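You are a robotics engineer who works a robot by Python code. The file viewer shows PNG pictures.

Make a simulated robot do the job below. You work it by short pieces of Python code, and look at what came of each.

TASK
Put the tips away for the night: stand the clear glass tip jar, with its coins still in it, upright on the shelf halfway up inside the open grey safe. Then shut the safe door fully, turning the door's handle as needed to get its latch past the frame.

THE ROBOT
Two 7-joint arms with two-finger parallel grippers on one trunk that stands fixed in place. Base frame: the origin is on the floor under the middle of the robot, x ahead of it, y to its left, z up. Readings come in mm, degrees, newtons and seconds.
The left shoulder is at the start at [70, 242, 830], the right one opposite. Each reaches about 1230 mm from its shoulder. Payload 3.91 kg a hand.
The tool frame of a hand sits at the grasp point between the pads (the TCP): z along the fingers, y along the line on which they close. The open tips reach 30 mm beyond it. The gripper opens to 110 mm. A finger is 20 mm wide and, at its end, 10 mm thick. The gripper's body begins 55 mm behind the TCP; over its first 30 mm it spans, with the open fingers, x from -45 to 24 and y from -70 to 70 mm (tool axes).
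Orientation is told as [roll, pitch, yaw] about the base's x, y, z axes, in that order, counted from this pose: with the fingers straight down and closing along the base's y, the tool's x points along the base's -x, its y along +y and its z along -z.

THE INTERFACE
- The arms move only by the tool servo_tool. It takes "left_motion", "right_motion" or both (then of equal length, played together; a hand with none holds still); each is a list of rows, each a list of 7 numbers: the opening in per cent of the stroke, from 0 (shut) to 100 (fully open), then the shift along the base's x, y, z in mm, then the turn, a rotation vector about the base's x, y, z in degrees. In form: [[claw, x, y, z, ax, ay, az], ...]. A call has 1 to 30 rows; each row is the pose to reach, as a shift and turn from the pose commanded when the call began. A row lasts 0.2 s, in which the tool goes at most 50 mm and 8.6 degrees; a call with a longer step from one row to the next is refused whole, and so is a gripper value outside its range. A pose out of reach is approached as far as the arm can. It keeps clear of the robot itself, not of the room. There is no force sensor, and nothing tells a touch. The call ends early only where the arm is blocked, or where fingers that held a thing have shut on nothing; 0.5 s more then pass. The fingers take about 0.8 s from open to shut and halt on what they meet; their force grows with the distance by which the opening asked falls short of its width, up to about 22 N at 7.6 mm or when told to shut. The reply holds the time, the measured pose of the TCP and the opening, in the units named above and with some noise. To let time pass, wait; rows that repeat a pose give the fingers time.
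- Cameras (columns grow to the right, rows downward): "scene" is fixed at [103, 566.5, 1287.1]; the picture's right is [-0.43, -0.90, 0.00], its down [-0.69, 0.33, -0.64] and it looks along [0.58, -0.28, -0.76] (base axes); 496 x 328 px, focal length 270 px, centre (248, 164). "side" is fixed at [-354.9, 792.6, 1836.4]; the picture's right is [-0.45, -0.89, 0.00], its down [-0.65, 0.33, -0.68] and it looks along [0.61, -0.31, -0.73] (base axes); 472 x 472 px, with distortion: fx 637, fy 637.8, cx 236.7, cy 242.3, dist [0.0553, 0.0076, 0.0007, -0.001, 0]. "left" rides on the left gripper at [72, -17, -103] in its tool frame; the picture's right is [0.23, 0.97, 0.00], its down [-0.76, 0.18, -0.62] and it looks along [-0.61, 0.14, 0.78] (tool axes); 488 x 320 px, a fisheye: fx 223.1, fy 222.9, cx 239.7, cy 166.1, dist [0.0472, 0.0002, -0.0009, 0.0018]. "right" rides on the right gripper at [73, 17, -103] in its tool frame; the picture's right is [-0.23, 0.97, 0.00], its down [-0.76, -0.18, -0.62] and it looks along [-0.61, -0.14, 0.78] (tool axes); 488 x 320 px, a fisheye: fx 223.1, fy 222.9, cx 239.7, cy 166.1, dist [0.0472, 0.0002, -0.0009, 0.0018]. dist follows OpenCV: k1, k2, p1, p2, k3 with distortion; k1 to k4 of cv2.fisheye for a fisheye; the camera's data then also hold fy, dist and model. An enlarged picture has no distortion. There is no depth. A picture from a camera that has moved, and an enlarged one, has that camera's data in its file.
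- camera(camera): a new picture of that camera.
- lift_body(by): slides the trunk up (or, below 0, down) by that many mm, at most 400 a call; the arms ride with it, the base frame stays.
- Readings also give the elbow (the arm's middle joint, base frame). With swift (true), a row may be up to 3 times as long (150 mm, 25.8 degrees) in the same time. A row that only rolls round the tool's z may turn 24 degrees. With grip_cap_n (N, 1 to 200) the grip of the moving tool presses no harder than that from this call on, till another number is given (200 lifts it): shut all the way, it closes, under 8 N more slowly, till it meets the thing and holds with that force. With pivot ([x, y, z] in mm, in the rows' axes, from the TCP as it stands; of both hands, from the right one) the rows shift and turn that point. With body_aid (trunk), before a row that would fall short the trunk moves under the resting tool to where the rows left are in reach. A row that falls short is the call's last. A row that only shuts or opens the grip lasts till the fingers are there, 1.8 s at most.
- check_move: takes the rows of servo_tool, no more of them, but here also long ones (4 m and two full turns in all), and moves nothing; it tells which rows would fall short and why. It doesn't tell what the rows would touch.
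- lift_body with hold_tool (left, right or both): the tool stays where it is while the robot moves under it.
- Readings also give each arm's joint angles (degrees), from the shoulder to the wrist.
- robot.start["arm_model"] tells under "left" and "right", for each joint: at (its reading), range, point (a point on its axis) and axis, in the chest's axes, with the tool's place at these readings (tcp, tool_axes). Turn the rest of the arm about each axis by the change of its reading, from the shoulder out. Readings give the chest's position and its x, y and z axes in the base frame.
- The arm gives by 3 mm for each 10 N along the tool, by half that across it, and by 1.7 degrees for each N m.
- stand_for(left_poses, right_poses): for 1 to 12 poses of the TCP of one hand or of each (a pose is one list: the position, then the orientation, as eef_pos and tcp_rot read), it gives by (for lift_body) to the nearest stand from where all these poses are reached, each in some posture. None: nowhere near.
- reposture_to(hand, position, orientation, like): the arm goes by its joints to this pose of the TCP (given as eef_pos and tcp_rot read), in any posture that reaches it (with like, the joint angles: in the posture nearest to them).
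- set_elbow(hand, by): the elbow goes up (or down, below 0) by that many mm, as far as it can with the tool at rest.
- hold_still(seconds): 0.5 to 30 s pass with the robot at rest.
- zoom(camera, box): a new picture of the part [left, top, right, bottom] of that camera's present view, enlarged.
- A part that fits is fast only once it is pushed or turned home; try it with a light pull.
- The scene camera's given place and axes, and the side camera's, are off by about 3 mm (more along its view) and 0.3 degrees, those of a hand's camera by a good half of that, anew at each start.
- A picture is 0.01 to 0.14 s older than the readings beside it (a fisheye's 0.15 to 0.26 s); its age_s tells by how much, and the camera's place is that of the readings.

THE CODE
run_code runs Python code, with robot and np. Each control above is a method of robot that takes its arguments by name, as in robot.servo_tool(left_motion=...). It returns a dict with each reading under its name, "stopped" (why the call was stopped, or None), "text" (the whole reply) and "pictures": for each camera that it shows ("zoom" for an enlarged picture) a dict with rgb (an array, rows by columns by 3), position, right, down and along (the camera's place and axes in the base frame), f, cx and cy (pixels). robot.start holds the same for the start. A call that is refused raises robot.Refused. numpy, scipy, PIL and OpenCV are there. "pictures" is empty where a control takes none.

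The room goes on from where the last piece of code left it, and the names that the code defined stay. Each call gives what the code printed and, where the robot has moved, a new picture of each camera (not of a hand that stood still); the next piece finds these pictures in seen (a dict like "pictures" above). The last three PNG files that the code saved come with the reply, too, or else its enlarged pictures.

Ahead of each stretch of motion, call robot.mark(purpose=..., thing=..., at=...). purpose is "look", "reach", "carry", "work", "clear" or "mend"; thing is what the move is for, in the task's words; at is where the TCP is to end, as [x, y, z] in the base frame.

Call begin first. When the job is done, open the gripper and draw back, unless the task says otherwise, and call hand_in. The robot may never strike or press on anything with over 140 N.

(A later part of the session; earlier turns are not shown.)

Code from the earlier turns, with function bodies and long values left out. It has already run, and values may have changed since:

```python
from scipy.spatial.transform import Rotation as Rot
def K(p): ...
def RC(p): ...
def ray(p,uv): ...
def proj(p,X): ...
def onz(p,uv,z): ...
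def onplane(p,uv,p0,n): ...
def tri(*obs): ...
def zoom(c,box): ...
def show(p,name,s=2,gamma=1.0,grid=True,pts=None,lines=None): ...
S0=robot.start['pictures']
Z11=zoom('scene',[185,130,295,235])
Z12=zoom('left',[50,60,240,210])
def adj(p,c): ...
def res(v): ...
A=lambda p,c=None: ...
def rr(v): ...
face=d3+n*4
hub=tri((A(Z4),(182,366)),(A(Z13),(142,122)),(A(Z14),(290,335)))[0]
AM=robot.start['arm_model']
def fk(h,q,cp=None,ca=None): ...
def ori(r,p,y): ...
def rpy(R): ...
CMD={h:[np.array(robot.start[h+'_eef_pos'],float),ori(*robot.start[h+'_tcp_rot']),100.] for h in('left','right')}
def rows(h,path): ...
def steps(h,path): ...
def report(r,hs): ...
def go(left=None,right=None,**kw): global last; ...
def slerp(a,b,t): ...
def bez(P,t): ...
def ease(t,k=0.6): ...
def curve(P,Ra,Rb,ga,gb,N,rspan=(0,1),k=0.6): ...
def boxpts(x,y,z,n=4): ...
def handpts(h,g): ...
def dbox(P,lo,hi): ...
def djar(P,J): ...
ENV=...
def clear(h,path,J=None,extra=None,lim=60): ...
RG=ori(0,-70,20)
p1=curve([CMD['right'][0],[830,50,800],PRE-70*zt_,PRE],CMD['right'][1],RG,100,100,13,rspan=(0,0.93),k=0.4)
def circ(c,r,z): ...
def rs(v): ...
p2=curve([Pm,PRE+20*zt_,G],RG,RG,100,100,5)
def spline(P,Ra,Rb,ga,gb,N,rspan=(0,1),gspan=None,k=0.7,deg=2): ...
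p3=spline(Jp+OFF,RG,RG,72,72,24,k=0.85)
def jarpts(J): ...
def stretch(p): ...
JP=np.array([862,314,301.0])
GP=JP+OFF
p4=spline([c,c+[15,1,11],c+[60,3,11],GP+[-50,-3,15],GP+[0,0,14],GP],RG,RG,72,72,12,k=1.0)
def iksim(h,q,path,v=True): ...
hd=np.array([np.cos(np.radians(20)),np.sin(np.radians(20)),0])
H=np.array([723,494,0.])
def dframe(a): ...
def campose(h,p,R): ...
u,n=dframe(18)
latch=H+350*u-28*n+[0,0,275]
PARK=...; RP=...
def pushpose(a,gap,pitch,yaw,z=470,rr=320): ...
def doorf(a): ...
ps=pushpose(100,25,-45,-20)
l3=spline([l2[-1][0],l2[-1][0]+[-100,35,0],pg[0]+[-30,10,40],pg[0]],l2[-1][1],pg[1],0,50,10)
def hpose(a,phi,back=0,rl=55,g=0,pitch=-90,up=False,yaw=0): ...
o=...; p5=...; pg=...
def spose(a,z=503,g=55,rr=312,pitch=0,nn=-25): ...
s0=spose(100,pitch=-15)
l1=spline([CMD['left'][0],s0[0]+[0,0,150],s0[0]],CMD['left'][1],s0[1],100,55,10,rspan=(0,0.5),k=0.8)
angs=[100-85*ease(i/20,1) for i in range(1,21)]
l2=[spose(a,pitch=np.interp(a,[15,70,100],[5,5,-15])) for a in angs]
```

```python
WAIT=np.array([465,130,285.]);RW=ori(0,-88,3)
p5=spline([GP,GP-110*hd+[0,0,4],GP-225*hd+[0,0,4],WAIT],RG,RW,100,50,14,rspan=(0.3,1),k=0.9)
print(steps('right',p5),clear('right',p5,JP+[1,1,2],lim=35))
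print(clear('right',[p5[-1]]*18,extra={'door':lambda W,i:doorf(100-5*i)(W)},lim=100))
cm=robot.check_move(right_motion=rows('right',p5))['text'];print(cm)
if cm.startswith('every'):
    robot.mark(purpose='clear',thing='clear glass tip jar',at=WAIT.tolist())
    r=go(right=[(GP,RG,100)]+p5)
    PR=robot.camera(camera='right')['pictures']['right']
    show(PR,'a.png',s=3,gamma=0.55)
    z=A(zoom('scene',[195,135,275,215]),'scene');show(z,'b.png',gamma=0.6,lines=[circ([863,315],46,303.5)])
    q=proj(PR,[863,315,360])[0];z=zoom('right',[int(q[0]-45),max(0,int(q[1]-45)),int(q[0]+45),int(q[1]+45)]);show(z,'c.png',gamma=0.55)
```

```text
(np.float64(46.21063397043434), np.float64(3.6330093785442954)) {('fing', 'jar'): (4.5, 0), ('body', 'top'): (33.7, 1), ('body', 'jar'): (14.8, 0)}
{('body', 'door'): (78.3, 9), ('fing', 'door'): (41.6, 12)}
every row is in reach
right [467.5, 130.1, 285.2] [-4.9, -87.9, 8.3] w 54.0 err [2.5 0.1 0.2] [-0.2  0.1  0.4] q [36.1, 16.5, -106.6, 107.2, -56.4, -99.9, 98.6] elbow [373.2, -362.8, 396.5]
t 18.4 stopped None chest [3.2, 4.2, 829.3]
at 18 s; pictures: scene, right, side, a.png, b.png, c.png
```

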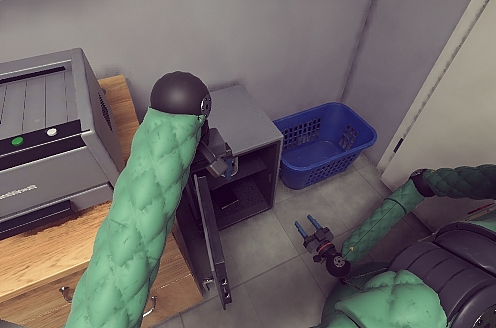

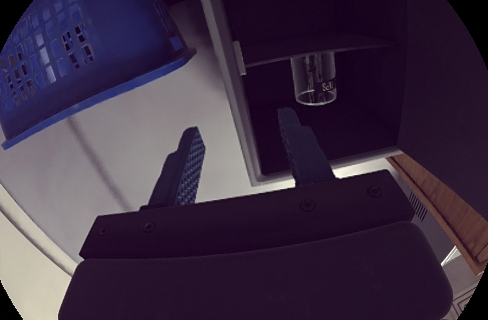

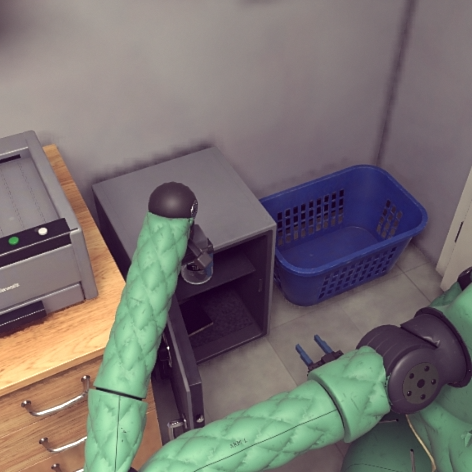

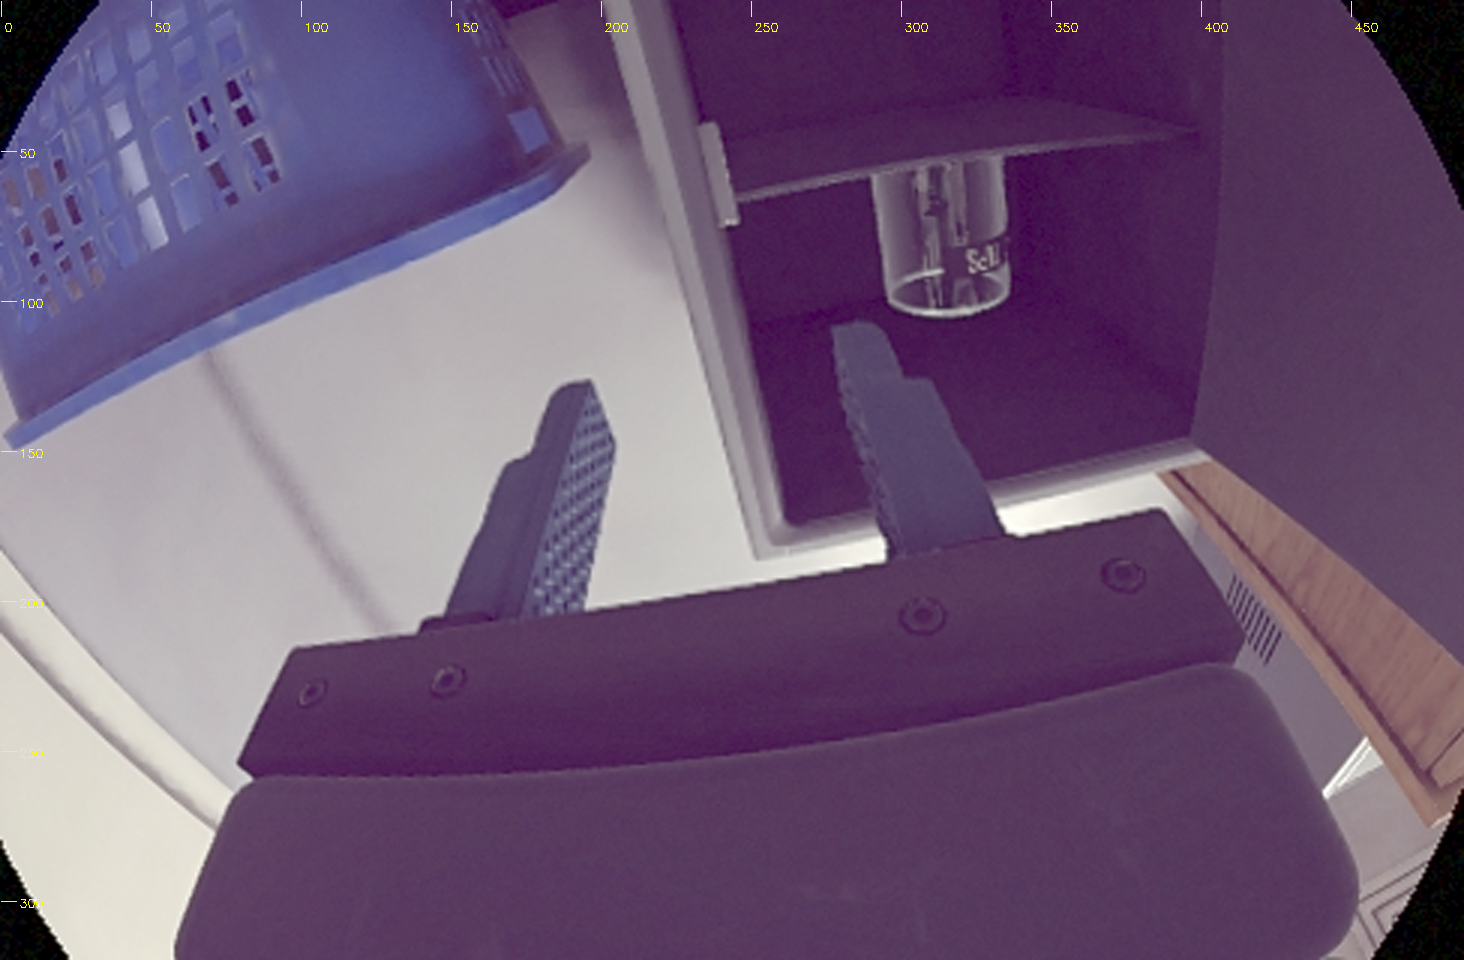

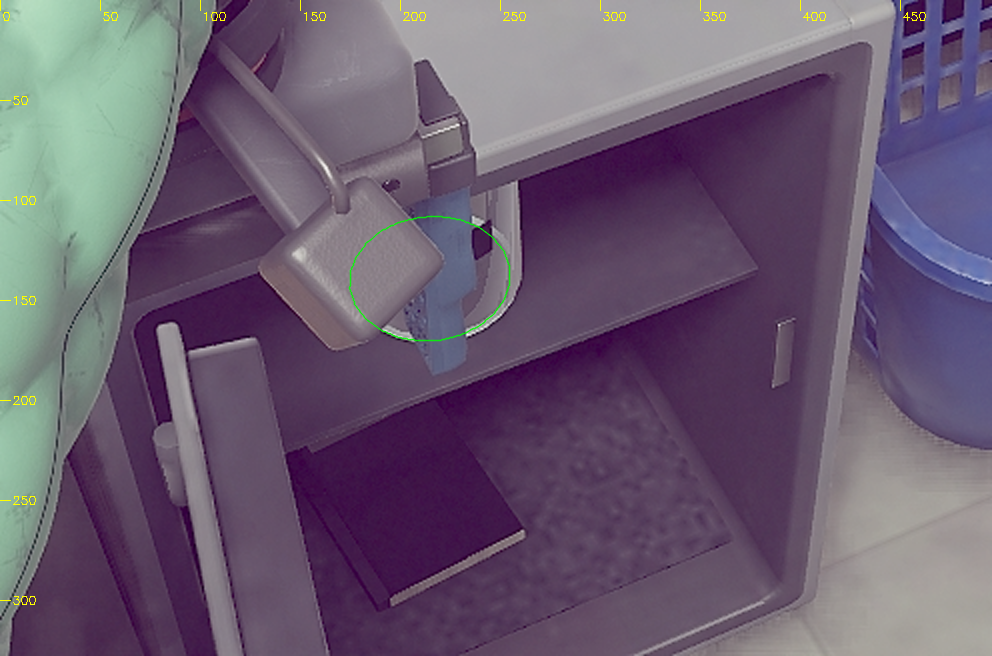

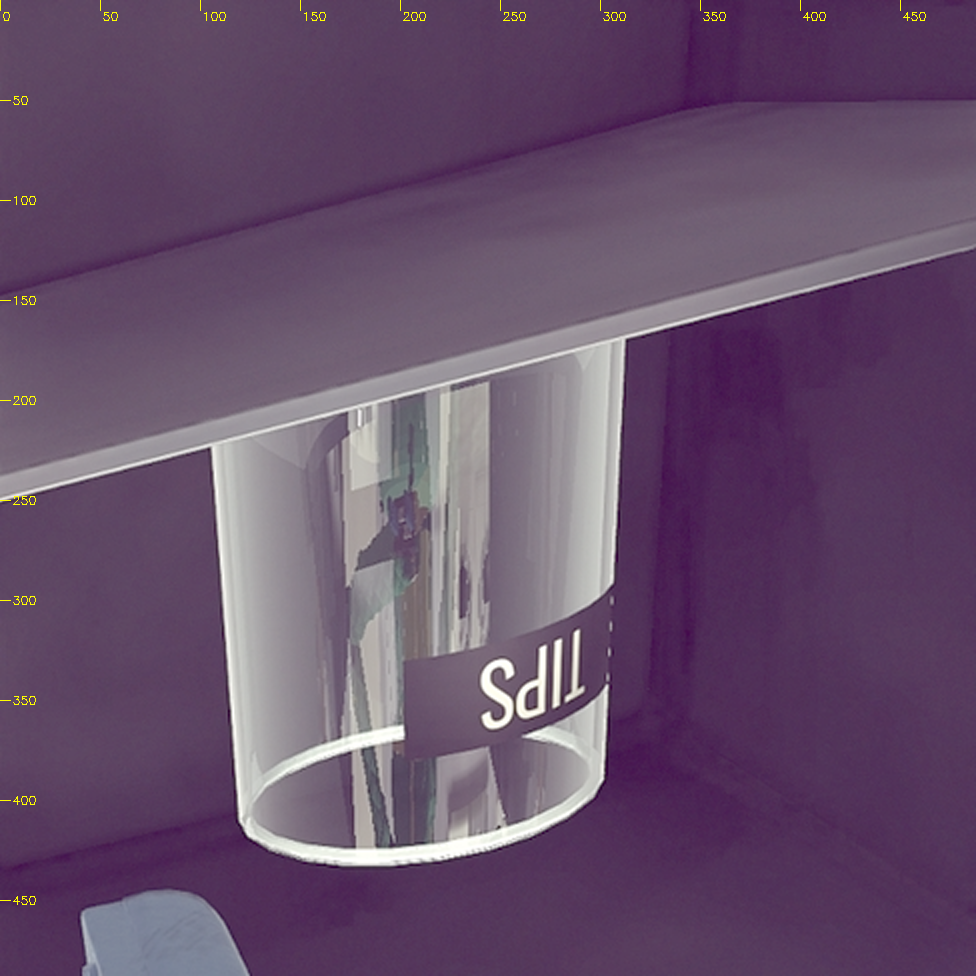

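```python
print(last['left_eef_pos'],last['left_tcp_rot'],last['left_joint angles'])
ENV['desk']=([430,598,675],[1160,1500,715]);ENV['deskbody']=([447,610,0],[1160,1500,700]);ENV['pulls']=([400,680,0],[450,1000,680])
def spose(a,z=510,g=55,rr=316,nn=-25,tp=None):
    u,n=dframe(a)
    tp=np.interp(a,[15,45,80,100],[-14,-10,-4,-10]) if tp is None else tp
    return (H+rr*u+nn*n+[0,0,z],Rot.from_euler('y',tp,degrees=True)*ori(0,0,90-a),g)
s0=spose(100,g=58)
l1=spline([CMD['left'][0],s0[0]+[-25,-8,170],s0[0]+[-8,0,50],s0[0]],CMD['left'][1],s0[1],100,58,11,rspan=(0,0.5),k=0.9)
AE=17
angs=[100-(100-(AE-1.5))*ease(i/19,1) for i in range(1,20)]
l2=[spose(a,g=58) for a in angs]
print(s0[0],steps('left',l1),steps('left',l1+l2),clear('left',l1,extra={'door':lambda W,i:doorf(100)(W)}),clear('left',l2,extra={'door':lambda W,i:doorf(angs[i])(W)}),sep='\n')
for x in iksim('left',last['left_joint angles'],l1+l2)[2::3]:print(x)
print(robot.check_move(left_motion=rows('left',l1+l2))['text'])
```

```text
[442.4, 515.7, 848.6] [-0.1, 0.1, 0.0] [-29.8, 86.1, 61.1, 130.7, 108.7, -115.5, 42.1]
[407.5 524.3 510. ]
(np.float64(45.600634091506976), np.float64(3.6017761575319867))
(np.float64(45.600634091506976), np.float64(6.762007965282902))
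{('fing', 'desk'): (28.4, 3), ('fing', 'deskbody'): (45.5, 10), ('body', 'desk'): (14.6, 7), ('body', 'deskbody'): (23.2, 10), ('fing', 'door'): (11.0, 10), ('wrist', 'desk'): (46.0, 10), ('body', 'door'): (44.5, 10)}
{('fing', 'deskbody'): (49.1, 0), ('fing', 'door'): (4.4, 18), ('body', 'desk'): (31.2, 0), ('body', 'deskbody'): (26.4, 0), ('body', 'door'): (43.7, 14), ('wrist', 'desk'): (48.8, 0), ('fing', 'top'): (23.4, 18), ('fing', 'rwall'): (28.2, 18), ('body', 'top'): (35.8, 18), ('body', 'rwall'): (38.6, 18)}
(array([ -32. ,   78.5,   60.2,  136.7,  101. , -113.2,   36.3]), array([ 45.5, 778.3, 755.6]), np.float64(0.1161302309942284))
(array([ -37.8,   63.5,   54.5,  144. ,   82.3, -106. ,   22.2]), array([-43.9, 739.5, 648. ]), np.float64(0.8220960131537359))
(array([-42.7,  59.6,  42.2, 141.5,  67.7, -95.3,  17.7]), array([-80.5, 720.9, 626.4]), np.float64(0.09099487005494572))
(array([-43. ,  59.7,  37.6, 140.2,  64.2, -92. ,  18.5]), array([-80.5, 720.4, 625.2]), np.float64(0.038455540353711896))
(array([-37.9,  64.4,  29.2, 143.2,  64.6, -93.5,  36.2]), array([-37.5, 737.5, 639. ]), np.float64(0.16185983762790054))
(array([ -9.5,  73.6,  -4.3, 144. ,  65.3, -92.5,  69.4]), array([ 81.5, 760.2, 671.5]), np.float64(14.012705514867903))
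(array([  13.8,   52.8,  -22.9,  143.3,   55. , -110.5,   91.9]), array([184.5, 664. , 509.8]), np.float64(0.0683920008525845))
(array([  24.8,   41.2,  -31.6,  135.3,   47.5, -115. ,  109.9]), array([275. , 583.5, 462.4]), np.float64(0.29868384749506655))
(array([  29.9,   34.7,  -33.8,  127. ,   42.5, -115. ,  120.1]), array([324.9, 532.6, 450. ]), np.float64(0.00021910641328192005))
(array([  31.3,   32.2,  -33.6,  123.3,   40.4, -114.6,  123.3]), array([340.4, 513.1, 446.3]), np.float64(0.010723459562034805))
left hand would fall short: row 18, 19 (row 18: joint 4 at its end (1 is at the shoulder); short by 23.0 mm and 4.0 degrees; another posture of the arm reaches the last pose; with body_aid the robot looks for a place from which the rows are in reach)
at 18 s; pictures: scene, side
```

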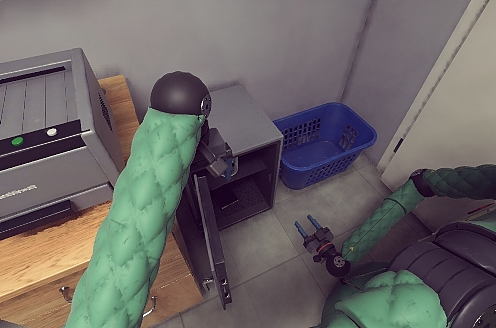

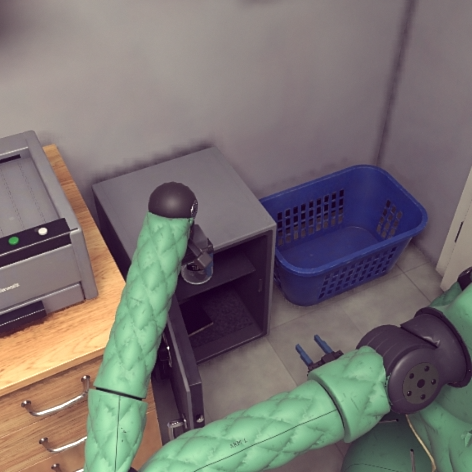

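```python
def spose(a,z=510,g=55,rr=312,nn=-25,tp=None):
    u,n=dframe(a)
    tp=np.interp(a,[15,40,55,70,85,100],[-10,-3,4,8,3,-8]) if tp is None else tp
    return (H+rr*u+nn*n+[0,0,z],Rot.from_euler('y',tp,degrees=True)*ori(0,0,90-a),g)
s0=spose(100,g=55)
l1=spline([CMD['left'][0],s0[0]+[-20,-8,170],s0[0]+[-8,0,50],s0[0]],CMD['left'][1],s0[1],100,55,11,rspan=(0,0.6),gspan=(0,0.4),k=0.9)
l2=[spose(a,g=55) for a in angs]
print(s0[0],steps('left',l1),steps('left',l1+l2),clear('left',l1,extra={'door':lambda W,i:doorf(100)(W)}),clear('left',l2,extra={'door':lambda W,i:doorf(angs[i])(W)}),sep='\n')
for x in iksim('left',last['left_joint angles'],l1+l2)[2::3]:print(x)
print(robot.check_move(left_motion=rows('left',l1+l2))['text'])
Y3=zoom('left',[270,60,370,160]);show(Y3,'a.png',lines=[[[432,900,705],[432,601,705],[800,601,705]]])
Y4=zoom('right',[370,130,488,290]);show(Y4,'b.png',lines=[[[432,900,705],[432,601,705],[1100,601,705]]])
```

```text
[411.4 523.6 510. ]
(np.float64(45.321136280700145), np.float64(2.8048863521652883))
(np.float64(45.321136280700145), np.float64(7.272619601930632))
{('fing', 'desk'): (33.0, 3), ('fing', 'deskbody'): (46.8, 10), ('body', 'desk'): (14.0, 6), ('body', 'deskbody'): (22.7, 10), ('fing', 'door'): (9.5, 10), ('wrist', 'desk'): (40.7, 10), ('body', 'door'): (45.8, 10)}
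{('fing', 'deskbody'): (50.4, 0), ('fing', 'door'): (5.2, 18), ('body', 'desk'): (31.8, 0), ('body', 'deskbody'): (26.0, 0), ('body', 'door'): (43.3, 7), ('wrist', 'desk'): (43.1, 0), ('body', 'top'): (30.3, 18), ('fing', 'top'): (23.4, 18), ('body', 'rwall'): (32.8, 18), ('fing', 'rwall'): (32.5, 18)}
(array([ -32.3,   79.3,   59.8,  136.1,  101.7, -113.2,   37.2]), array([ 49.3, 779.4, 762.1]), np.float64(0.057822989467526266))
(array([ -38.3,   66. ,   53.5,  142.9,   83.8, -106.1,   24. ]), array([-31.8, 748.1, 665.4]), np.float64(0.035913984149184064))
(array([-43.3,  62.1,  41.8, 140.6,  69.4, -95.2,  19.1]), array([-68.3, 731.4, 643.1]), np.float64(0.07342627267237535))
(array([-43.6,  62.6,  37.1, 139.4,  66.2, -92. ,  20.2]), array([-65.9, 732.5, 644.2]), np.float64(0.06951832693468891))
(array([-38.2,  70.9,  27.6, 140.9,  70.6, -93.4,  39.3]), array([ -3.3, 758.5, 683.4]), np.float64(0.0009130403775573741))
(array([-41.1, 107. ,  16.3, 140.9,  83.8, -67. ,  75.5]), array([208. , 756.2, 933.6]), np.float64(0.14872903137325005))
(array([-54.8, 124.6,  30. , 138.4,  85. , -57.1, 108.7]), array([352.5, 676.8, 989.7]), np.float64(0.11860870344490197))
(array([-60.9, 134.4,  38.2, 132.4,  80.2, -54. , 136.6]), array([429.5, 612.6, 997.1]), np.float64(0.06005052099718178))
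(array([-64. , 139.2,  42.4, 124.9,  80.1, -53.2, 150.6]), array([465.3, 576.6, 992.3]), np.float64(0.010629909528778066))
(array([-65.1, 140.6,  43.6, 121.7,  80.1, -52.9, 155.2]), array([475.6, 565.8, 988.8]), np.float64(0.009735198370607497))
every row is in reach
at 18 s; pictures: scene, side, a.png, b.png
```

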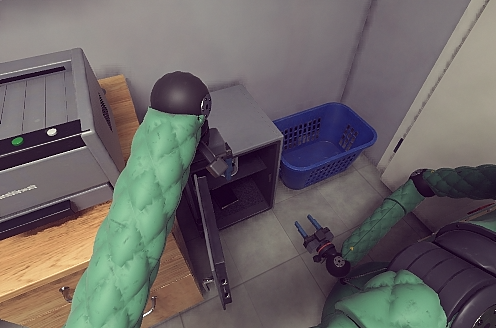

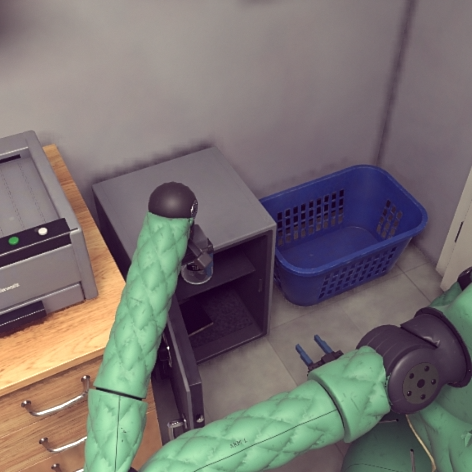

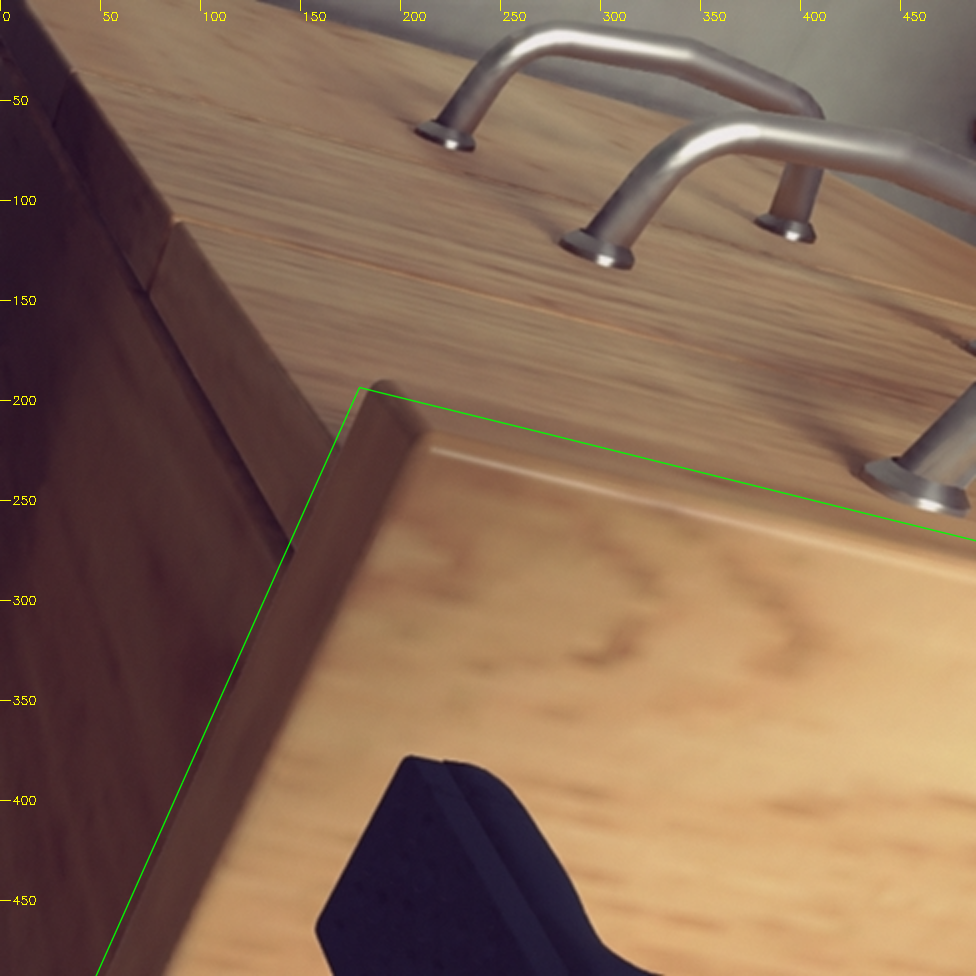

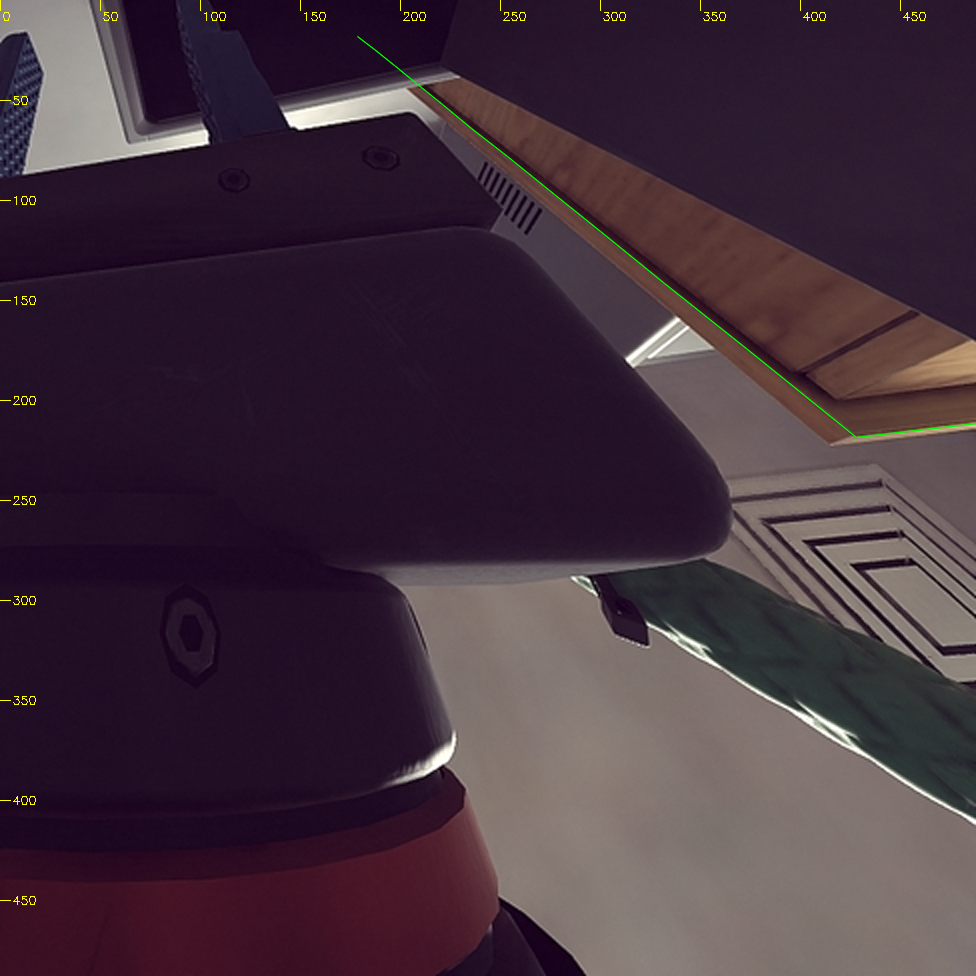

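```python
ENV['desk']=([430,599,698],[1160,1500,728])
print('printer',onz(A(S0['scene']),(115,197),726),onz(A(S0['side']),(95,297),726))
robot.mark(purpose='reach',thing='safe door',at=s0[0].tolist())
r=go(left=l1)
PL=robot.camera(camera='left')['pictures']['left']
show(PL,'a.png',s=2,gamma=0.7)
z=A(zoom('scene',[150,190,300,320]),'scene');show(z,'b.png',gamma=0.7)
print(robot.check_move(left_motion=rows('left',l2)).keys())
for x in iksim('left',last['left_joint angles'],l2)[0::3]:print(x)
```

```text
printer [570.6 706.8 726. ] [563.9 673.3 726. ]
left [411.3, 523.1, 513.0] [1.4, -8.0, -10.1] w 60.6 err [-0.1 -0.5  3. ] [-0.  -0.1 -0. ] q [-43.9, 62.5, 37.8, 138.9, 65.9, -91.3, 18.8] elbow [-70.0, 733.0, 644.0]
t 21.7 stopped None chest [3.7, 3.7, 828.5]
dict_keys(['stopped', 'text', 'every row is in reach', 'pictures'])
(array([-43.8,  62.8,  37.3, 139.4,  66.2, -91.8,  20.3]), array([-65.8, 733.1, 645.8]), np.float64(0.09454753329541099))
(array([-38.5,  71.1,  27.8, 140.9,  70.7, -93.1,  39.4]), array([ -3. , 759.1, 685.4]), np.float64(0.0009056288213397391))
(array([-41.4, 106.8,  16.6, 140.9,  83.8, -67.2,  75.5]), array([207.1, 756.8, 931.6]), np.float64(0.16104787790232233))
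(array([-55. , 124.5,  30.2, 138.4,  84.9, -57.3, 108.7]), array([352.1, 677.5, 988.5]), np.float64(0.118395895236525))
(array([-61. , 134.3,  38.4, 132.4,  80.1, -54.2, 136.5]), array([429.2, 613.3, 996. ]), np.float64(0.05997814626796947))
(array([-64.1, 139.1,  42.6, 124.9,  80.1, -53.4, 150.5]), array([465.1, 577.3, 991.3]), np.float64(0.010635414037050742))
(array([-65.2, 140.5,  43.8, 121.7,  80.1, -53. , 155.2]), array([475.4, 566.5, 987.9]), np.float64(0.009726857363135527))
at 22 s; pictures: scene, left, side, a.png, b.png
```

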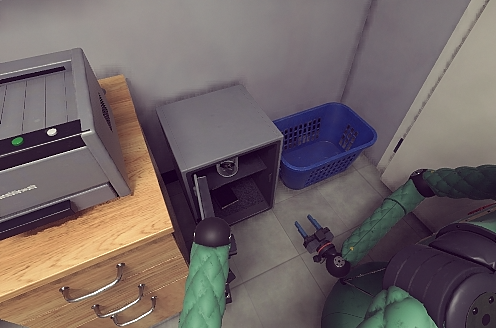

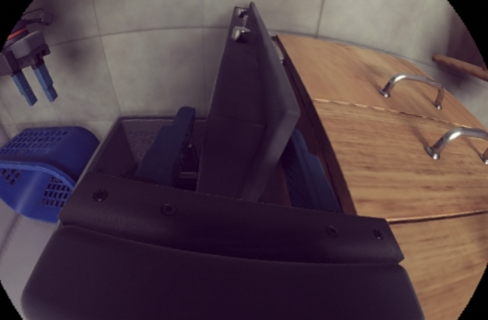

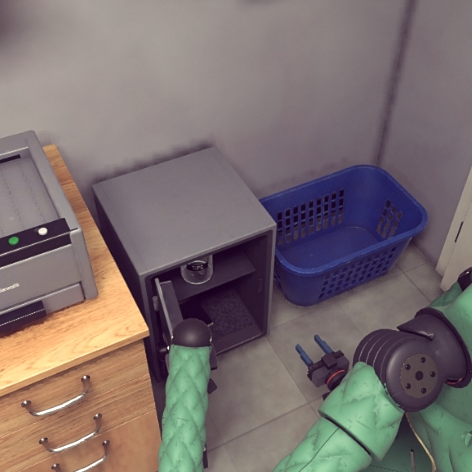

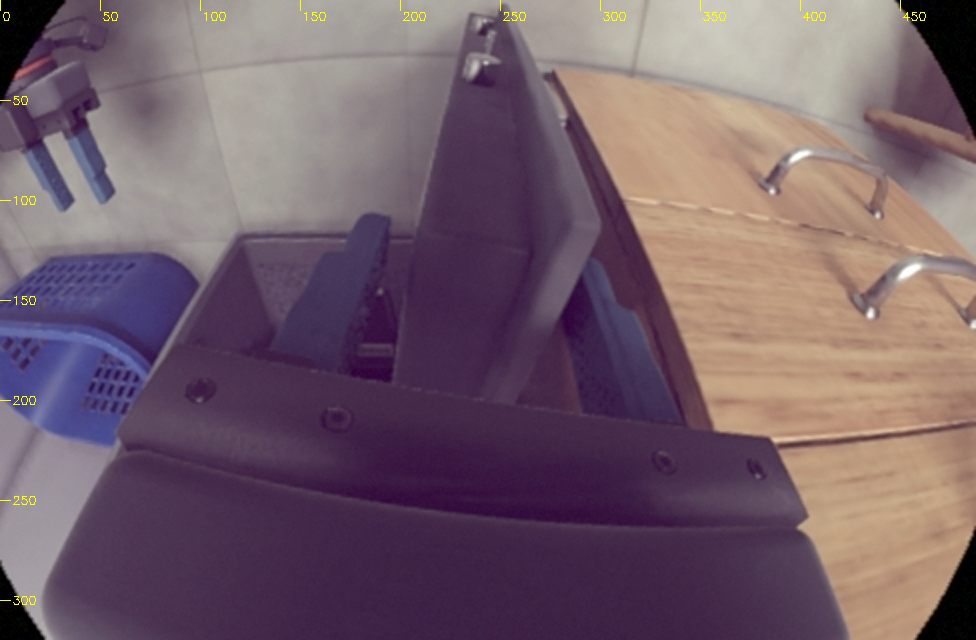

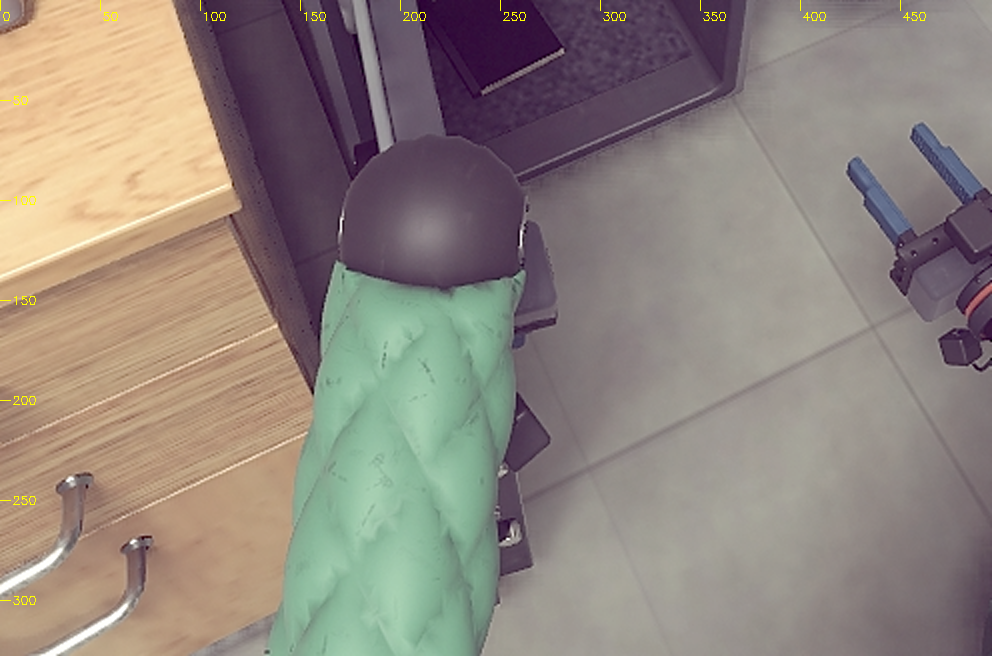

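```python
z=A(zoom('side',[165,245,230,300]),'side');show(z,'a.png',gamma=0.6)
Y5=A(zoom('side',[130,255,230,395]),'side');show(Y5,'b.png',gamma=0.55)
Y6=zoom('left',[210,0,300,80]);show(Y6,'c.png',gamma=0.55)
```

```text
at 22 s; pictures: a.png, b.png, c.png
```

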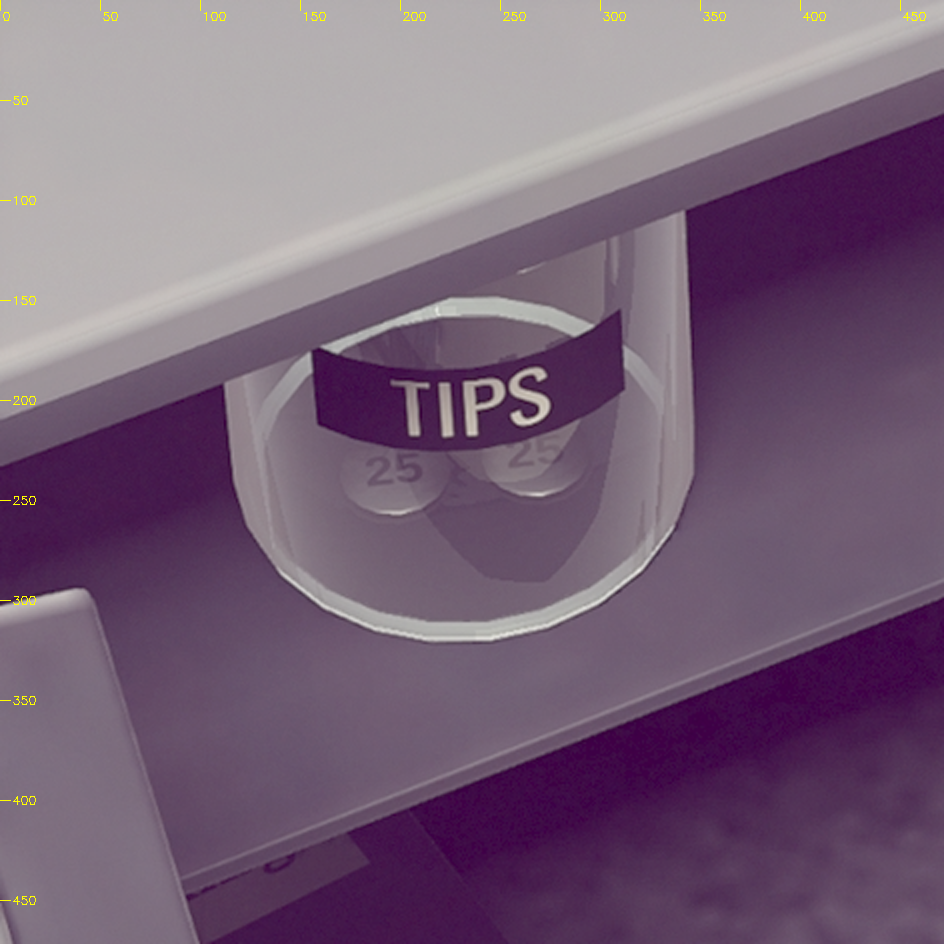

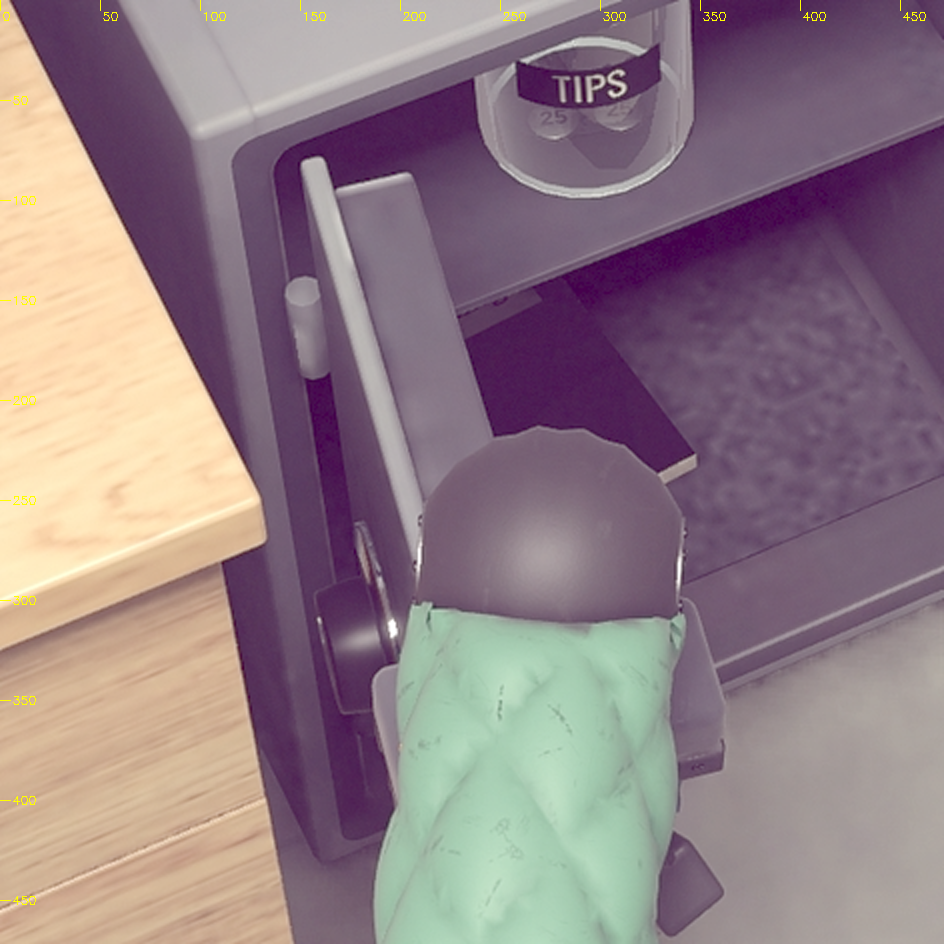

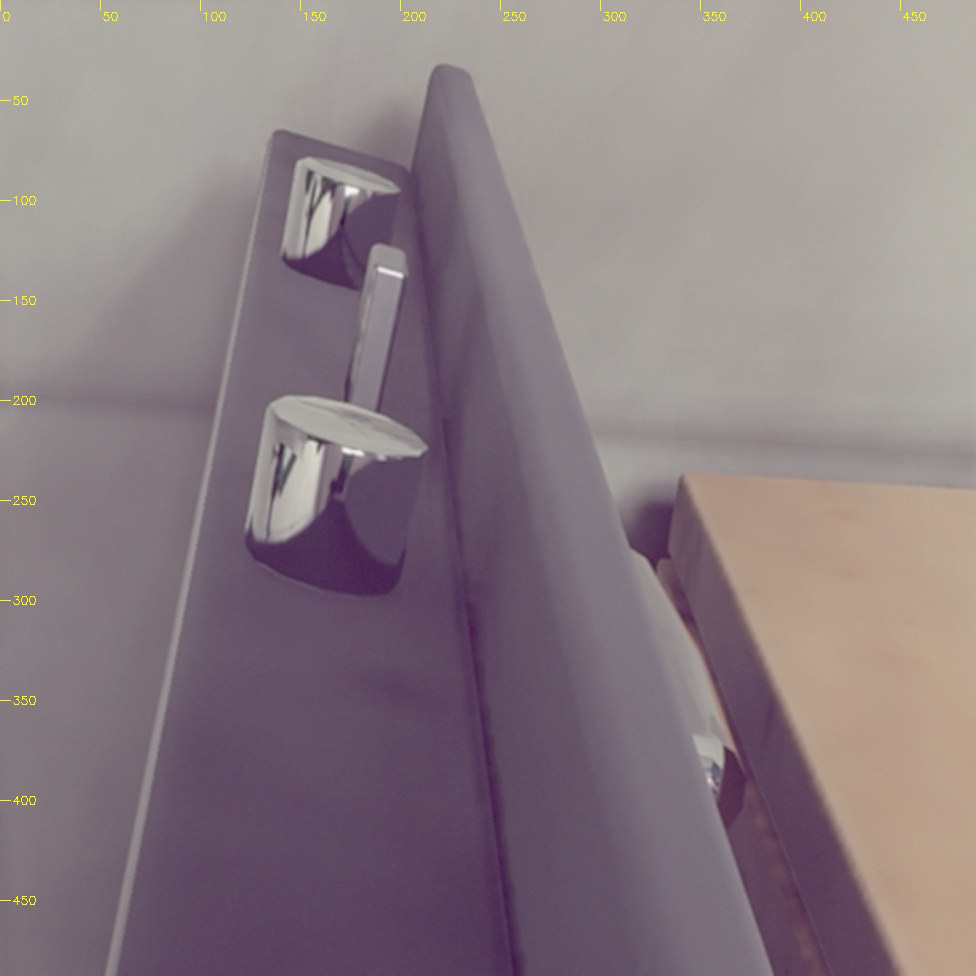

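```python
print('hinge',tri((A(Z11),(106.5,181)),(A(Z12),(433,293)),(Y5,(151,145))))
angs=[100-45*ease(i/10,0.8) for i in range(1,11)]
l2=[spose(a,g=55) for a in angs];print(steps('left',l2))
cm=robot.check_move(left_motion=rows('left',l2))['text'];print(cm)
if cm.startswith('every'):
    robot.mark(purpose='work',thing='safe door',at=spose(15.5)[0].tolist())
    r=go(left=l2)
    angs=[55-39.5*ease(i/10,0.9) for i in range(1,11)]
    l3=[spose(a,g=55) for a in angs]
    for x in iksim('left',last['left_joint angles'],l3)[0::3]:print(x)
    print(robot.check_move(left_motion=rows('left',l3))['text'])
    z=A(zoom('side',[130,255,310,435]),'side');show(z,'b.png',gamma=0.6)
```

```text
hinge (array([719.8, 497. , 441.8]), array([1. , 1.8, 0.8]))
(np.float64(34.00607274012109), np.float64(6.8979160119073635))
every row is in reach
left [480.2, 295.6, 511.1] [2.4, 3.3, 34.8] w 60.6 err [-1.6  1.   1.1] [ 0.1  0.1 -0.3] q [-52.6, 126.2, 26.8, 138.4, 85.3, -54.9, 107.8] elbow [355.7, 669.9, 1006.8]
t 25.7 stopped None chest [5.7, 2.8, 830.1]
(array([-53.3, 127.1,  27.8, 138.2,  85.2, -54.4, 110.3]), array([ 362.7,  663. , 1007.5]), np.float64(0.20113231623773875))
(array([-57.6, 133.7,  33.8, 134.8,  81. , -52.3, 130.4]), array([ 415.1,  619.1, 1012.2]), np.float64(0.097758795090263))
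(array([-61.7, 139.7,  39.4, 126.7,  80.7, -51.4, 148.1]), array([ 461.1,  573.8, 1007.7]), np.float64(0.12842119194739135))
(array([-63.5, 141.9,  41.5, 121.7,  80.8, -51. , 155.6]), array([ 477.6,  556.4, 1002.1]), np.float64(0.03781544426103749))
every row is in reach
at 26 s; pictures: scene, left, side, b.png
```

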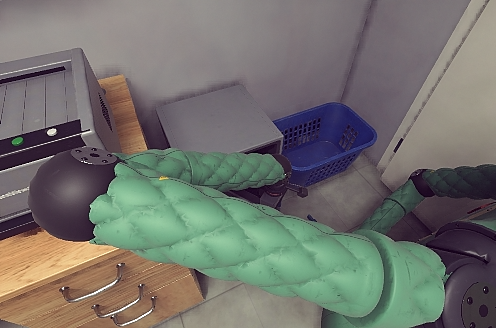

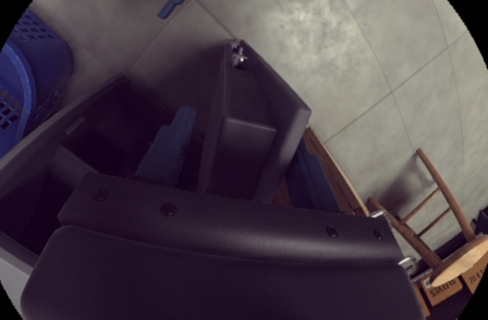

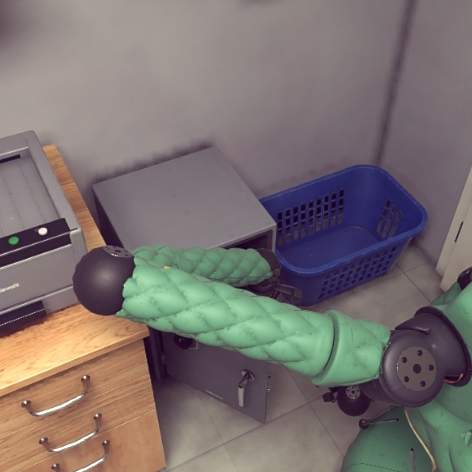

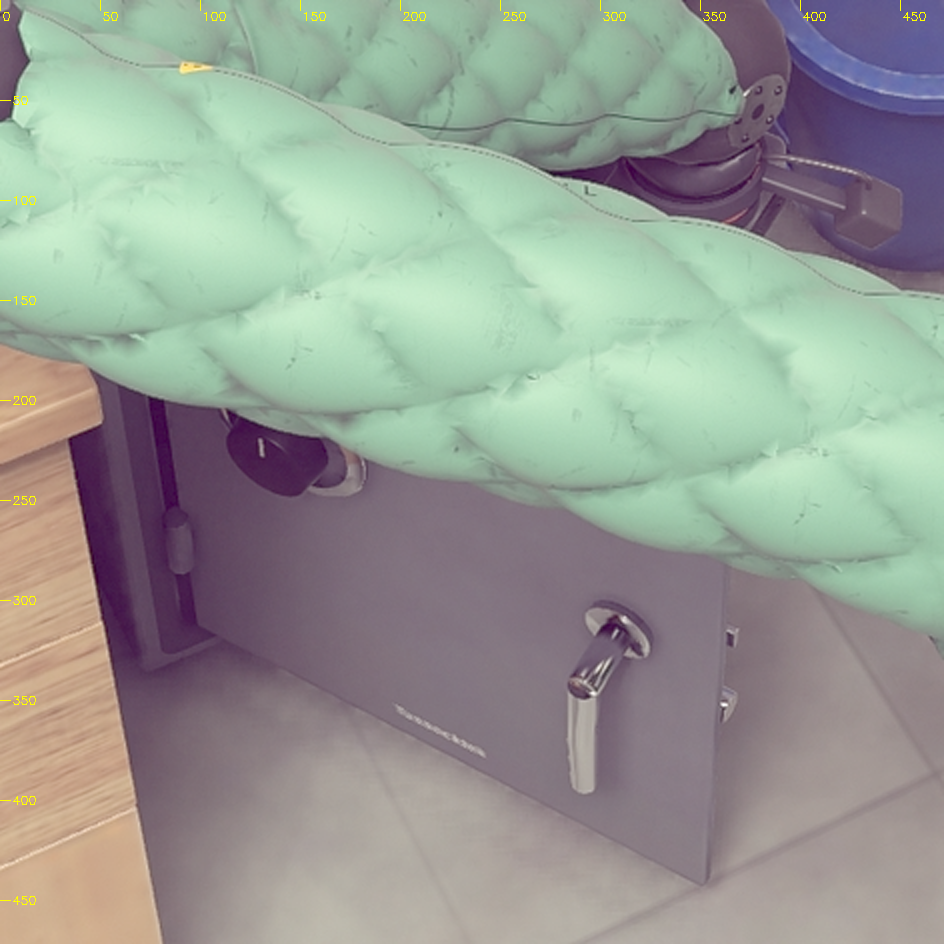

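```python
Y7=z;Y8=A(zoom('side',[222,355,292,430]),'side')
r=go(left=l3)
PR=robot.camera(camera='right')['pictures']['right']
Y9=A(zoom('side',[140,235,320,415]),'side');show(Y9,'b.png',gamma=0.6)
def doorlines(a):
    u,n=dframe(a);f=lambda r_,n_,z_:H+r_*u+n_*n+[0,0,z_]
    return [[f(-3,-5.4,32),f(352,-5.4,32),f(352,-5.4,515),f(-3,-5.4,515),f(-3,-5.4,32)],[f(295,-5.4,275),f(295,39,275),f(295,37,162)]]
show(PR,'a.png',s=3,gamma=0.55,lines=doorlines(17))
q=proj(PR,doorlines(17)[1]);print(q)
Y10=zoom('right',[int(q[1,0]-75),0,int(q[1,0]+45),int(q[1,1]+30)]);show(Y10,'c.png',gamma=0.55)
```

```text
left [664.0, 186.1, 511.9] [-9.5, -2.3, 74.8] w 60.7 err [ 0.3 -0.6  1.9] [-0.3  0.1  0.1] q [-63.1, 141.9, 41.1, 121.8, 80.6, -50.6, 155.8] elbow [473.2, 557.3, 1002.3]
t 28.2 stopped None chest [5.9, 0.9, 829.2]
[[293.4  60.1]
 [314.9  64.6]
 [297.6 -40.3]]
at 28 s; pictures: scene, left, side, b.png, a.png, c.png
```

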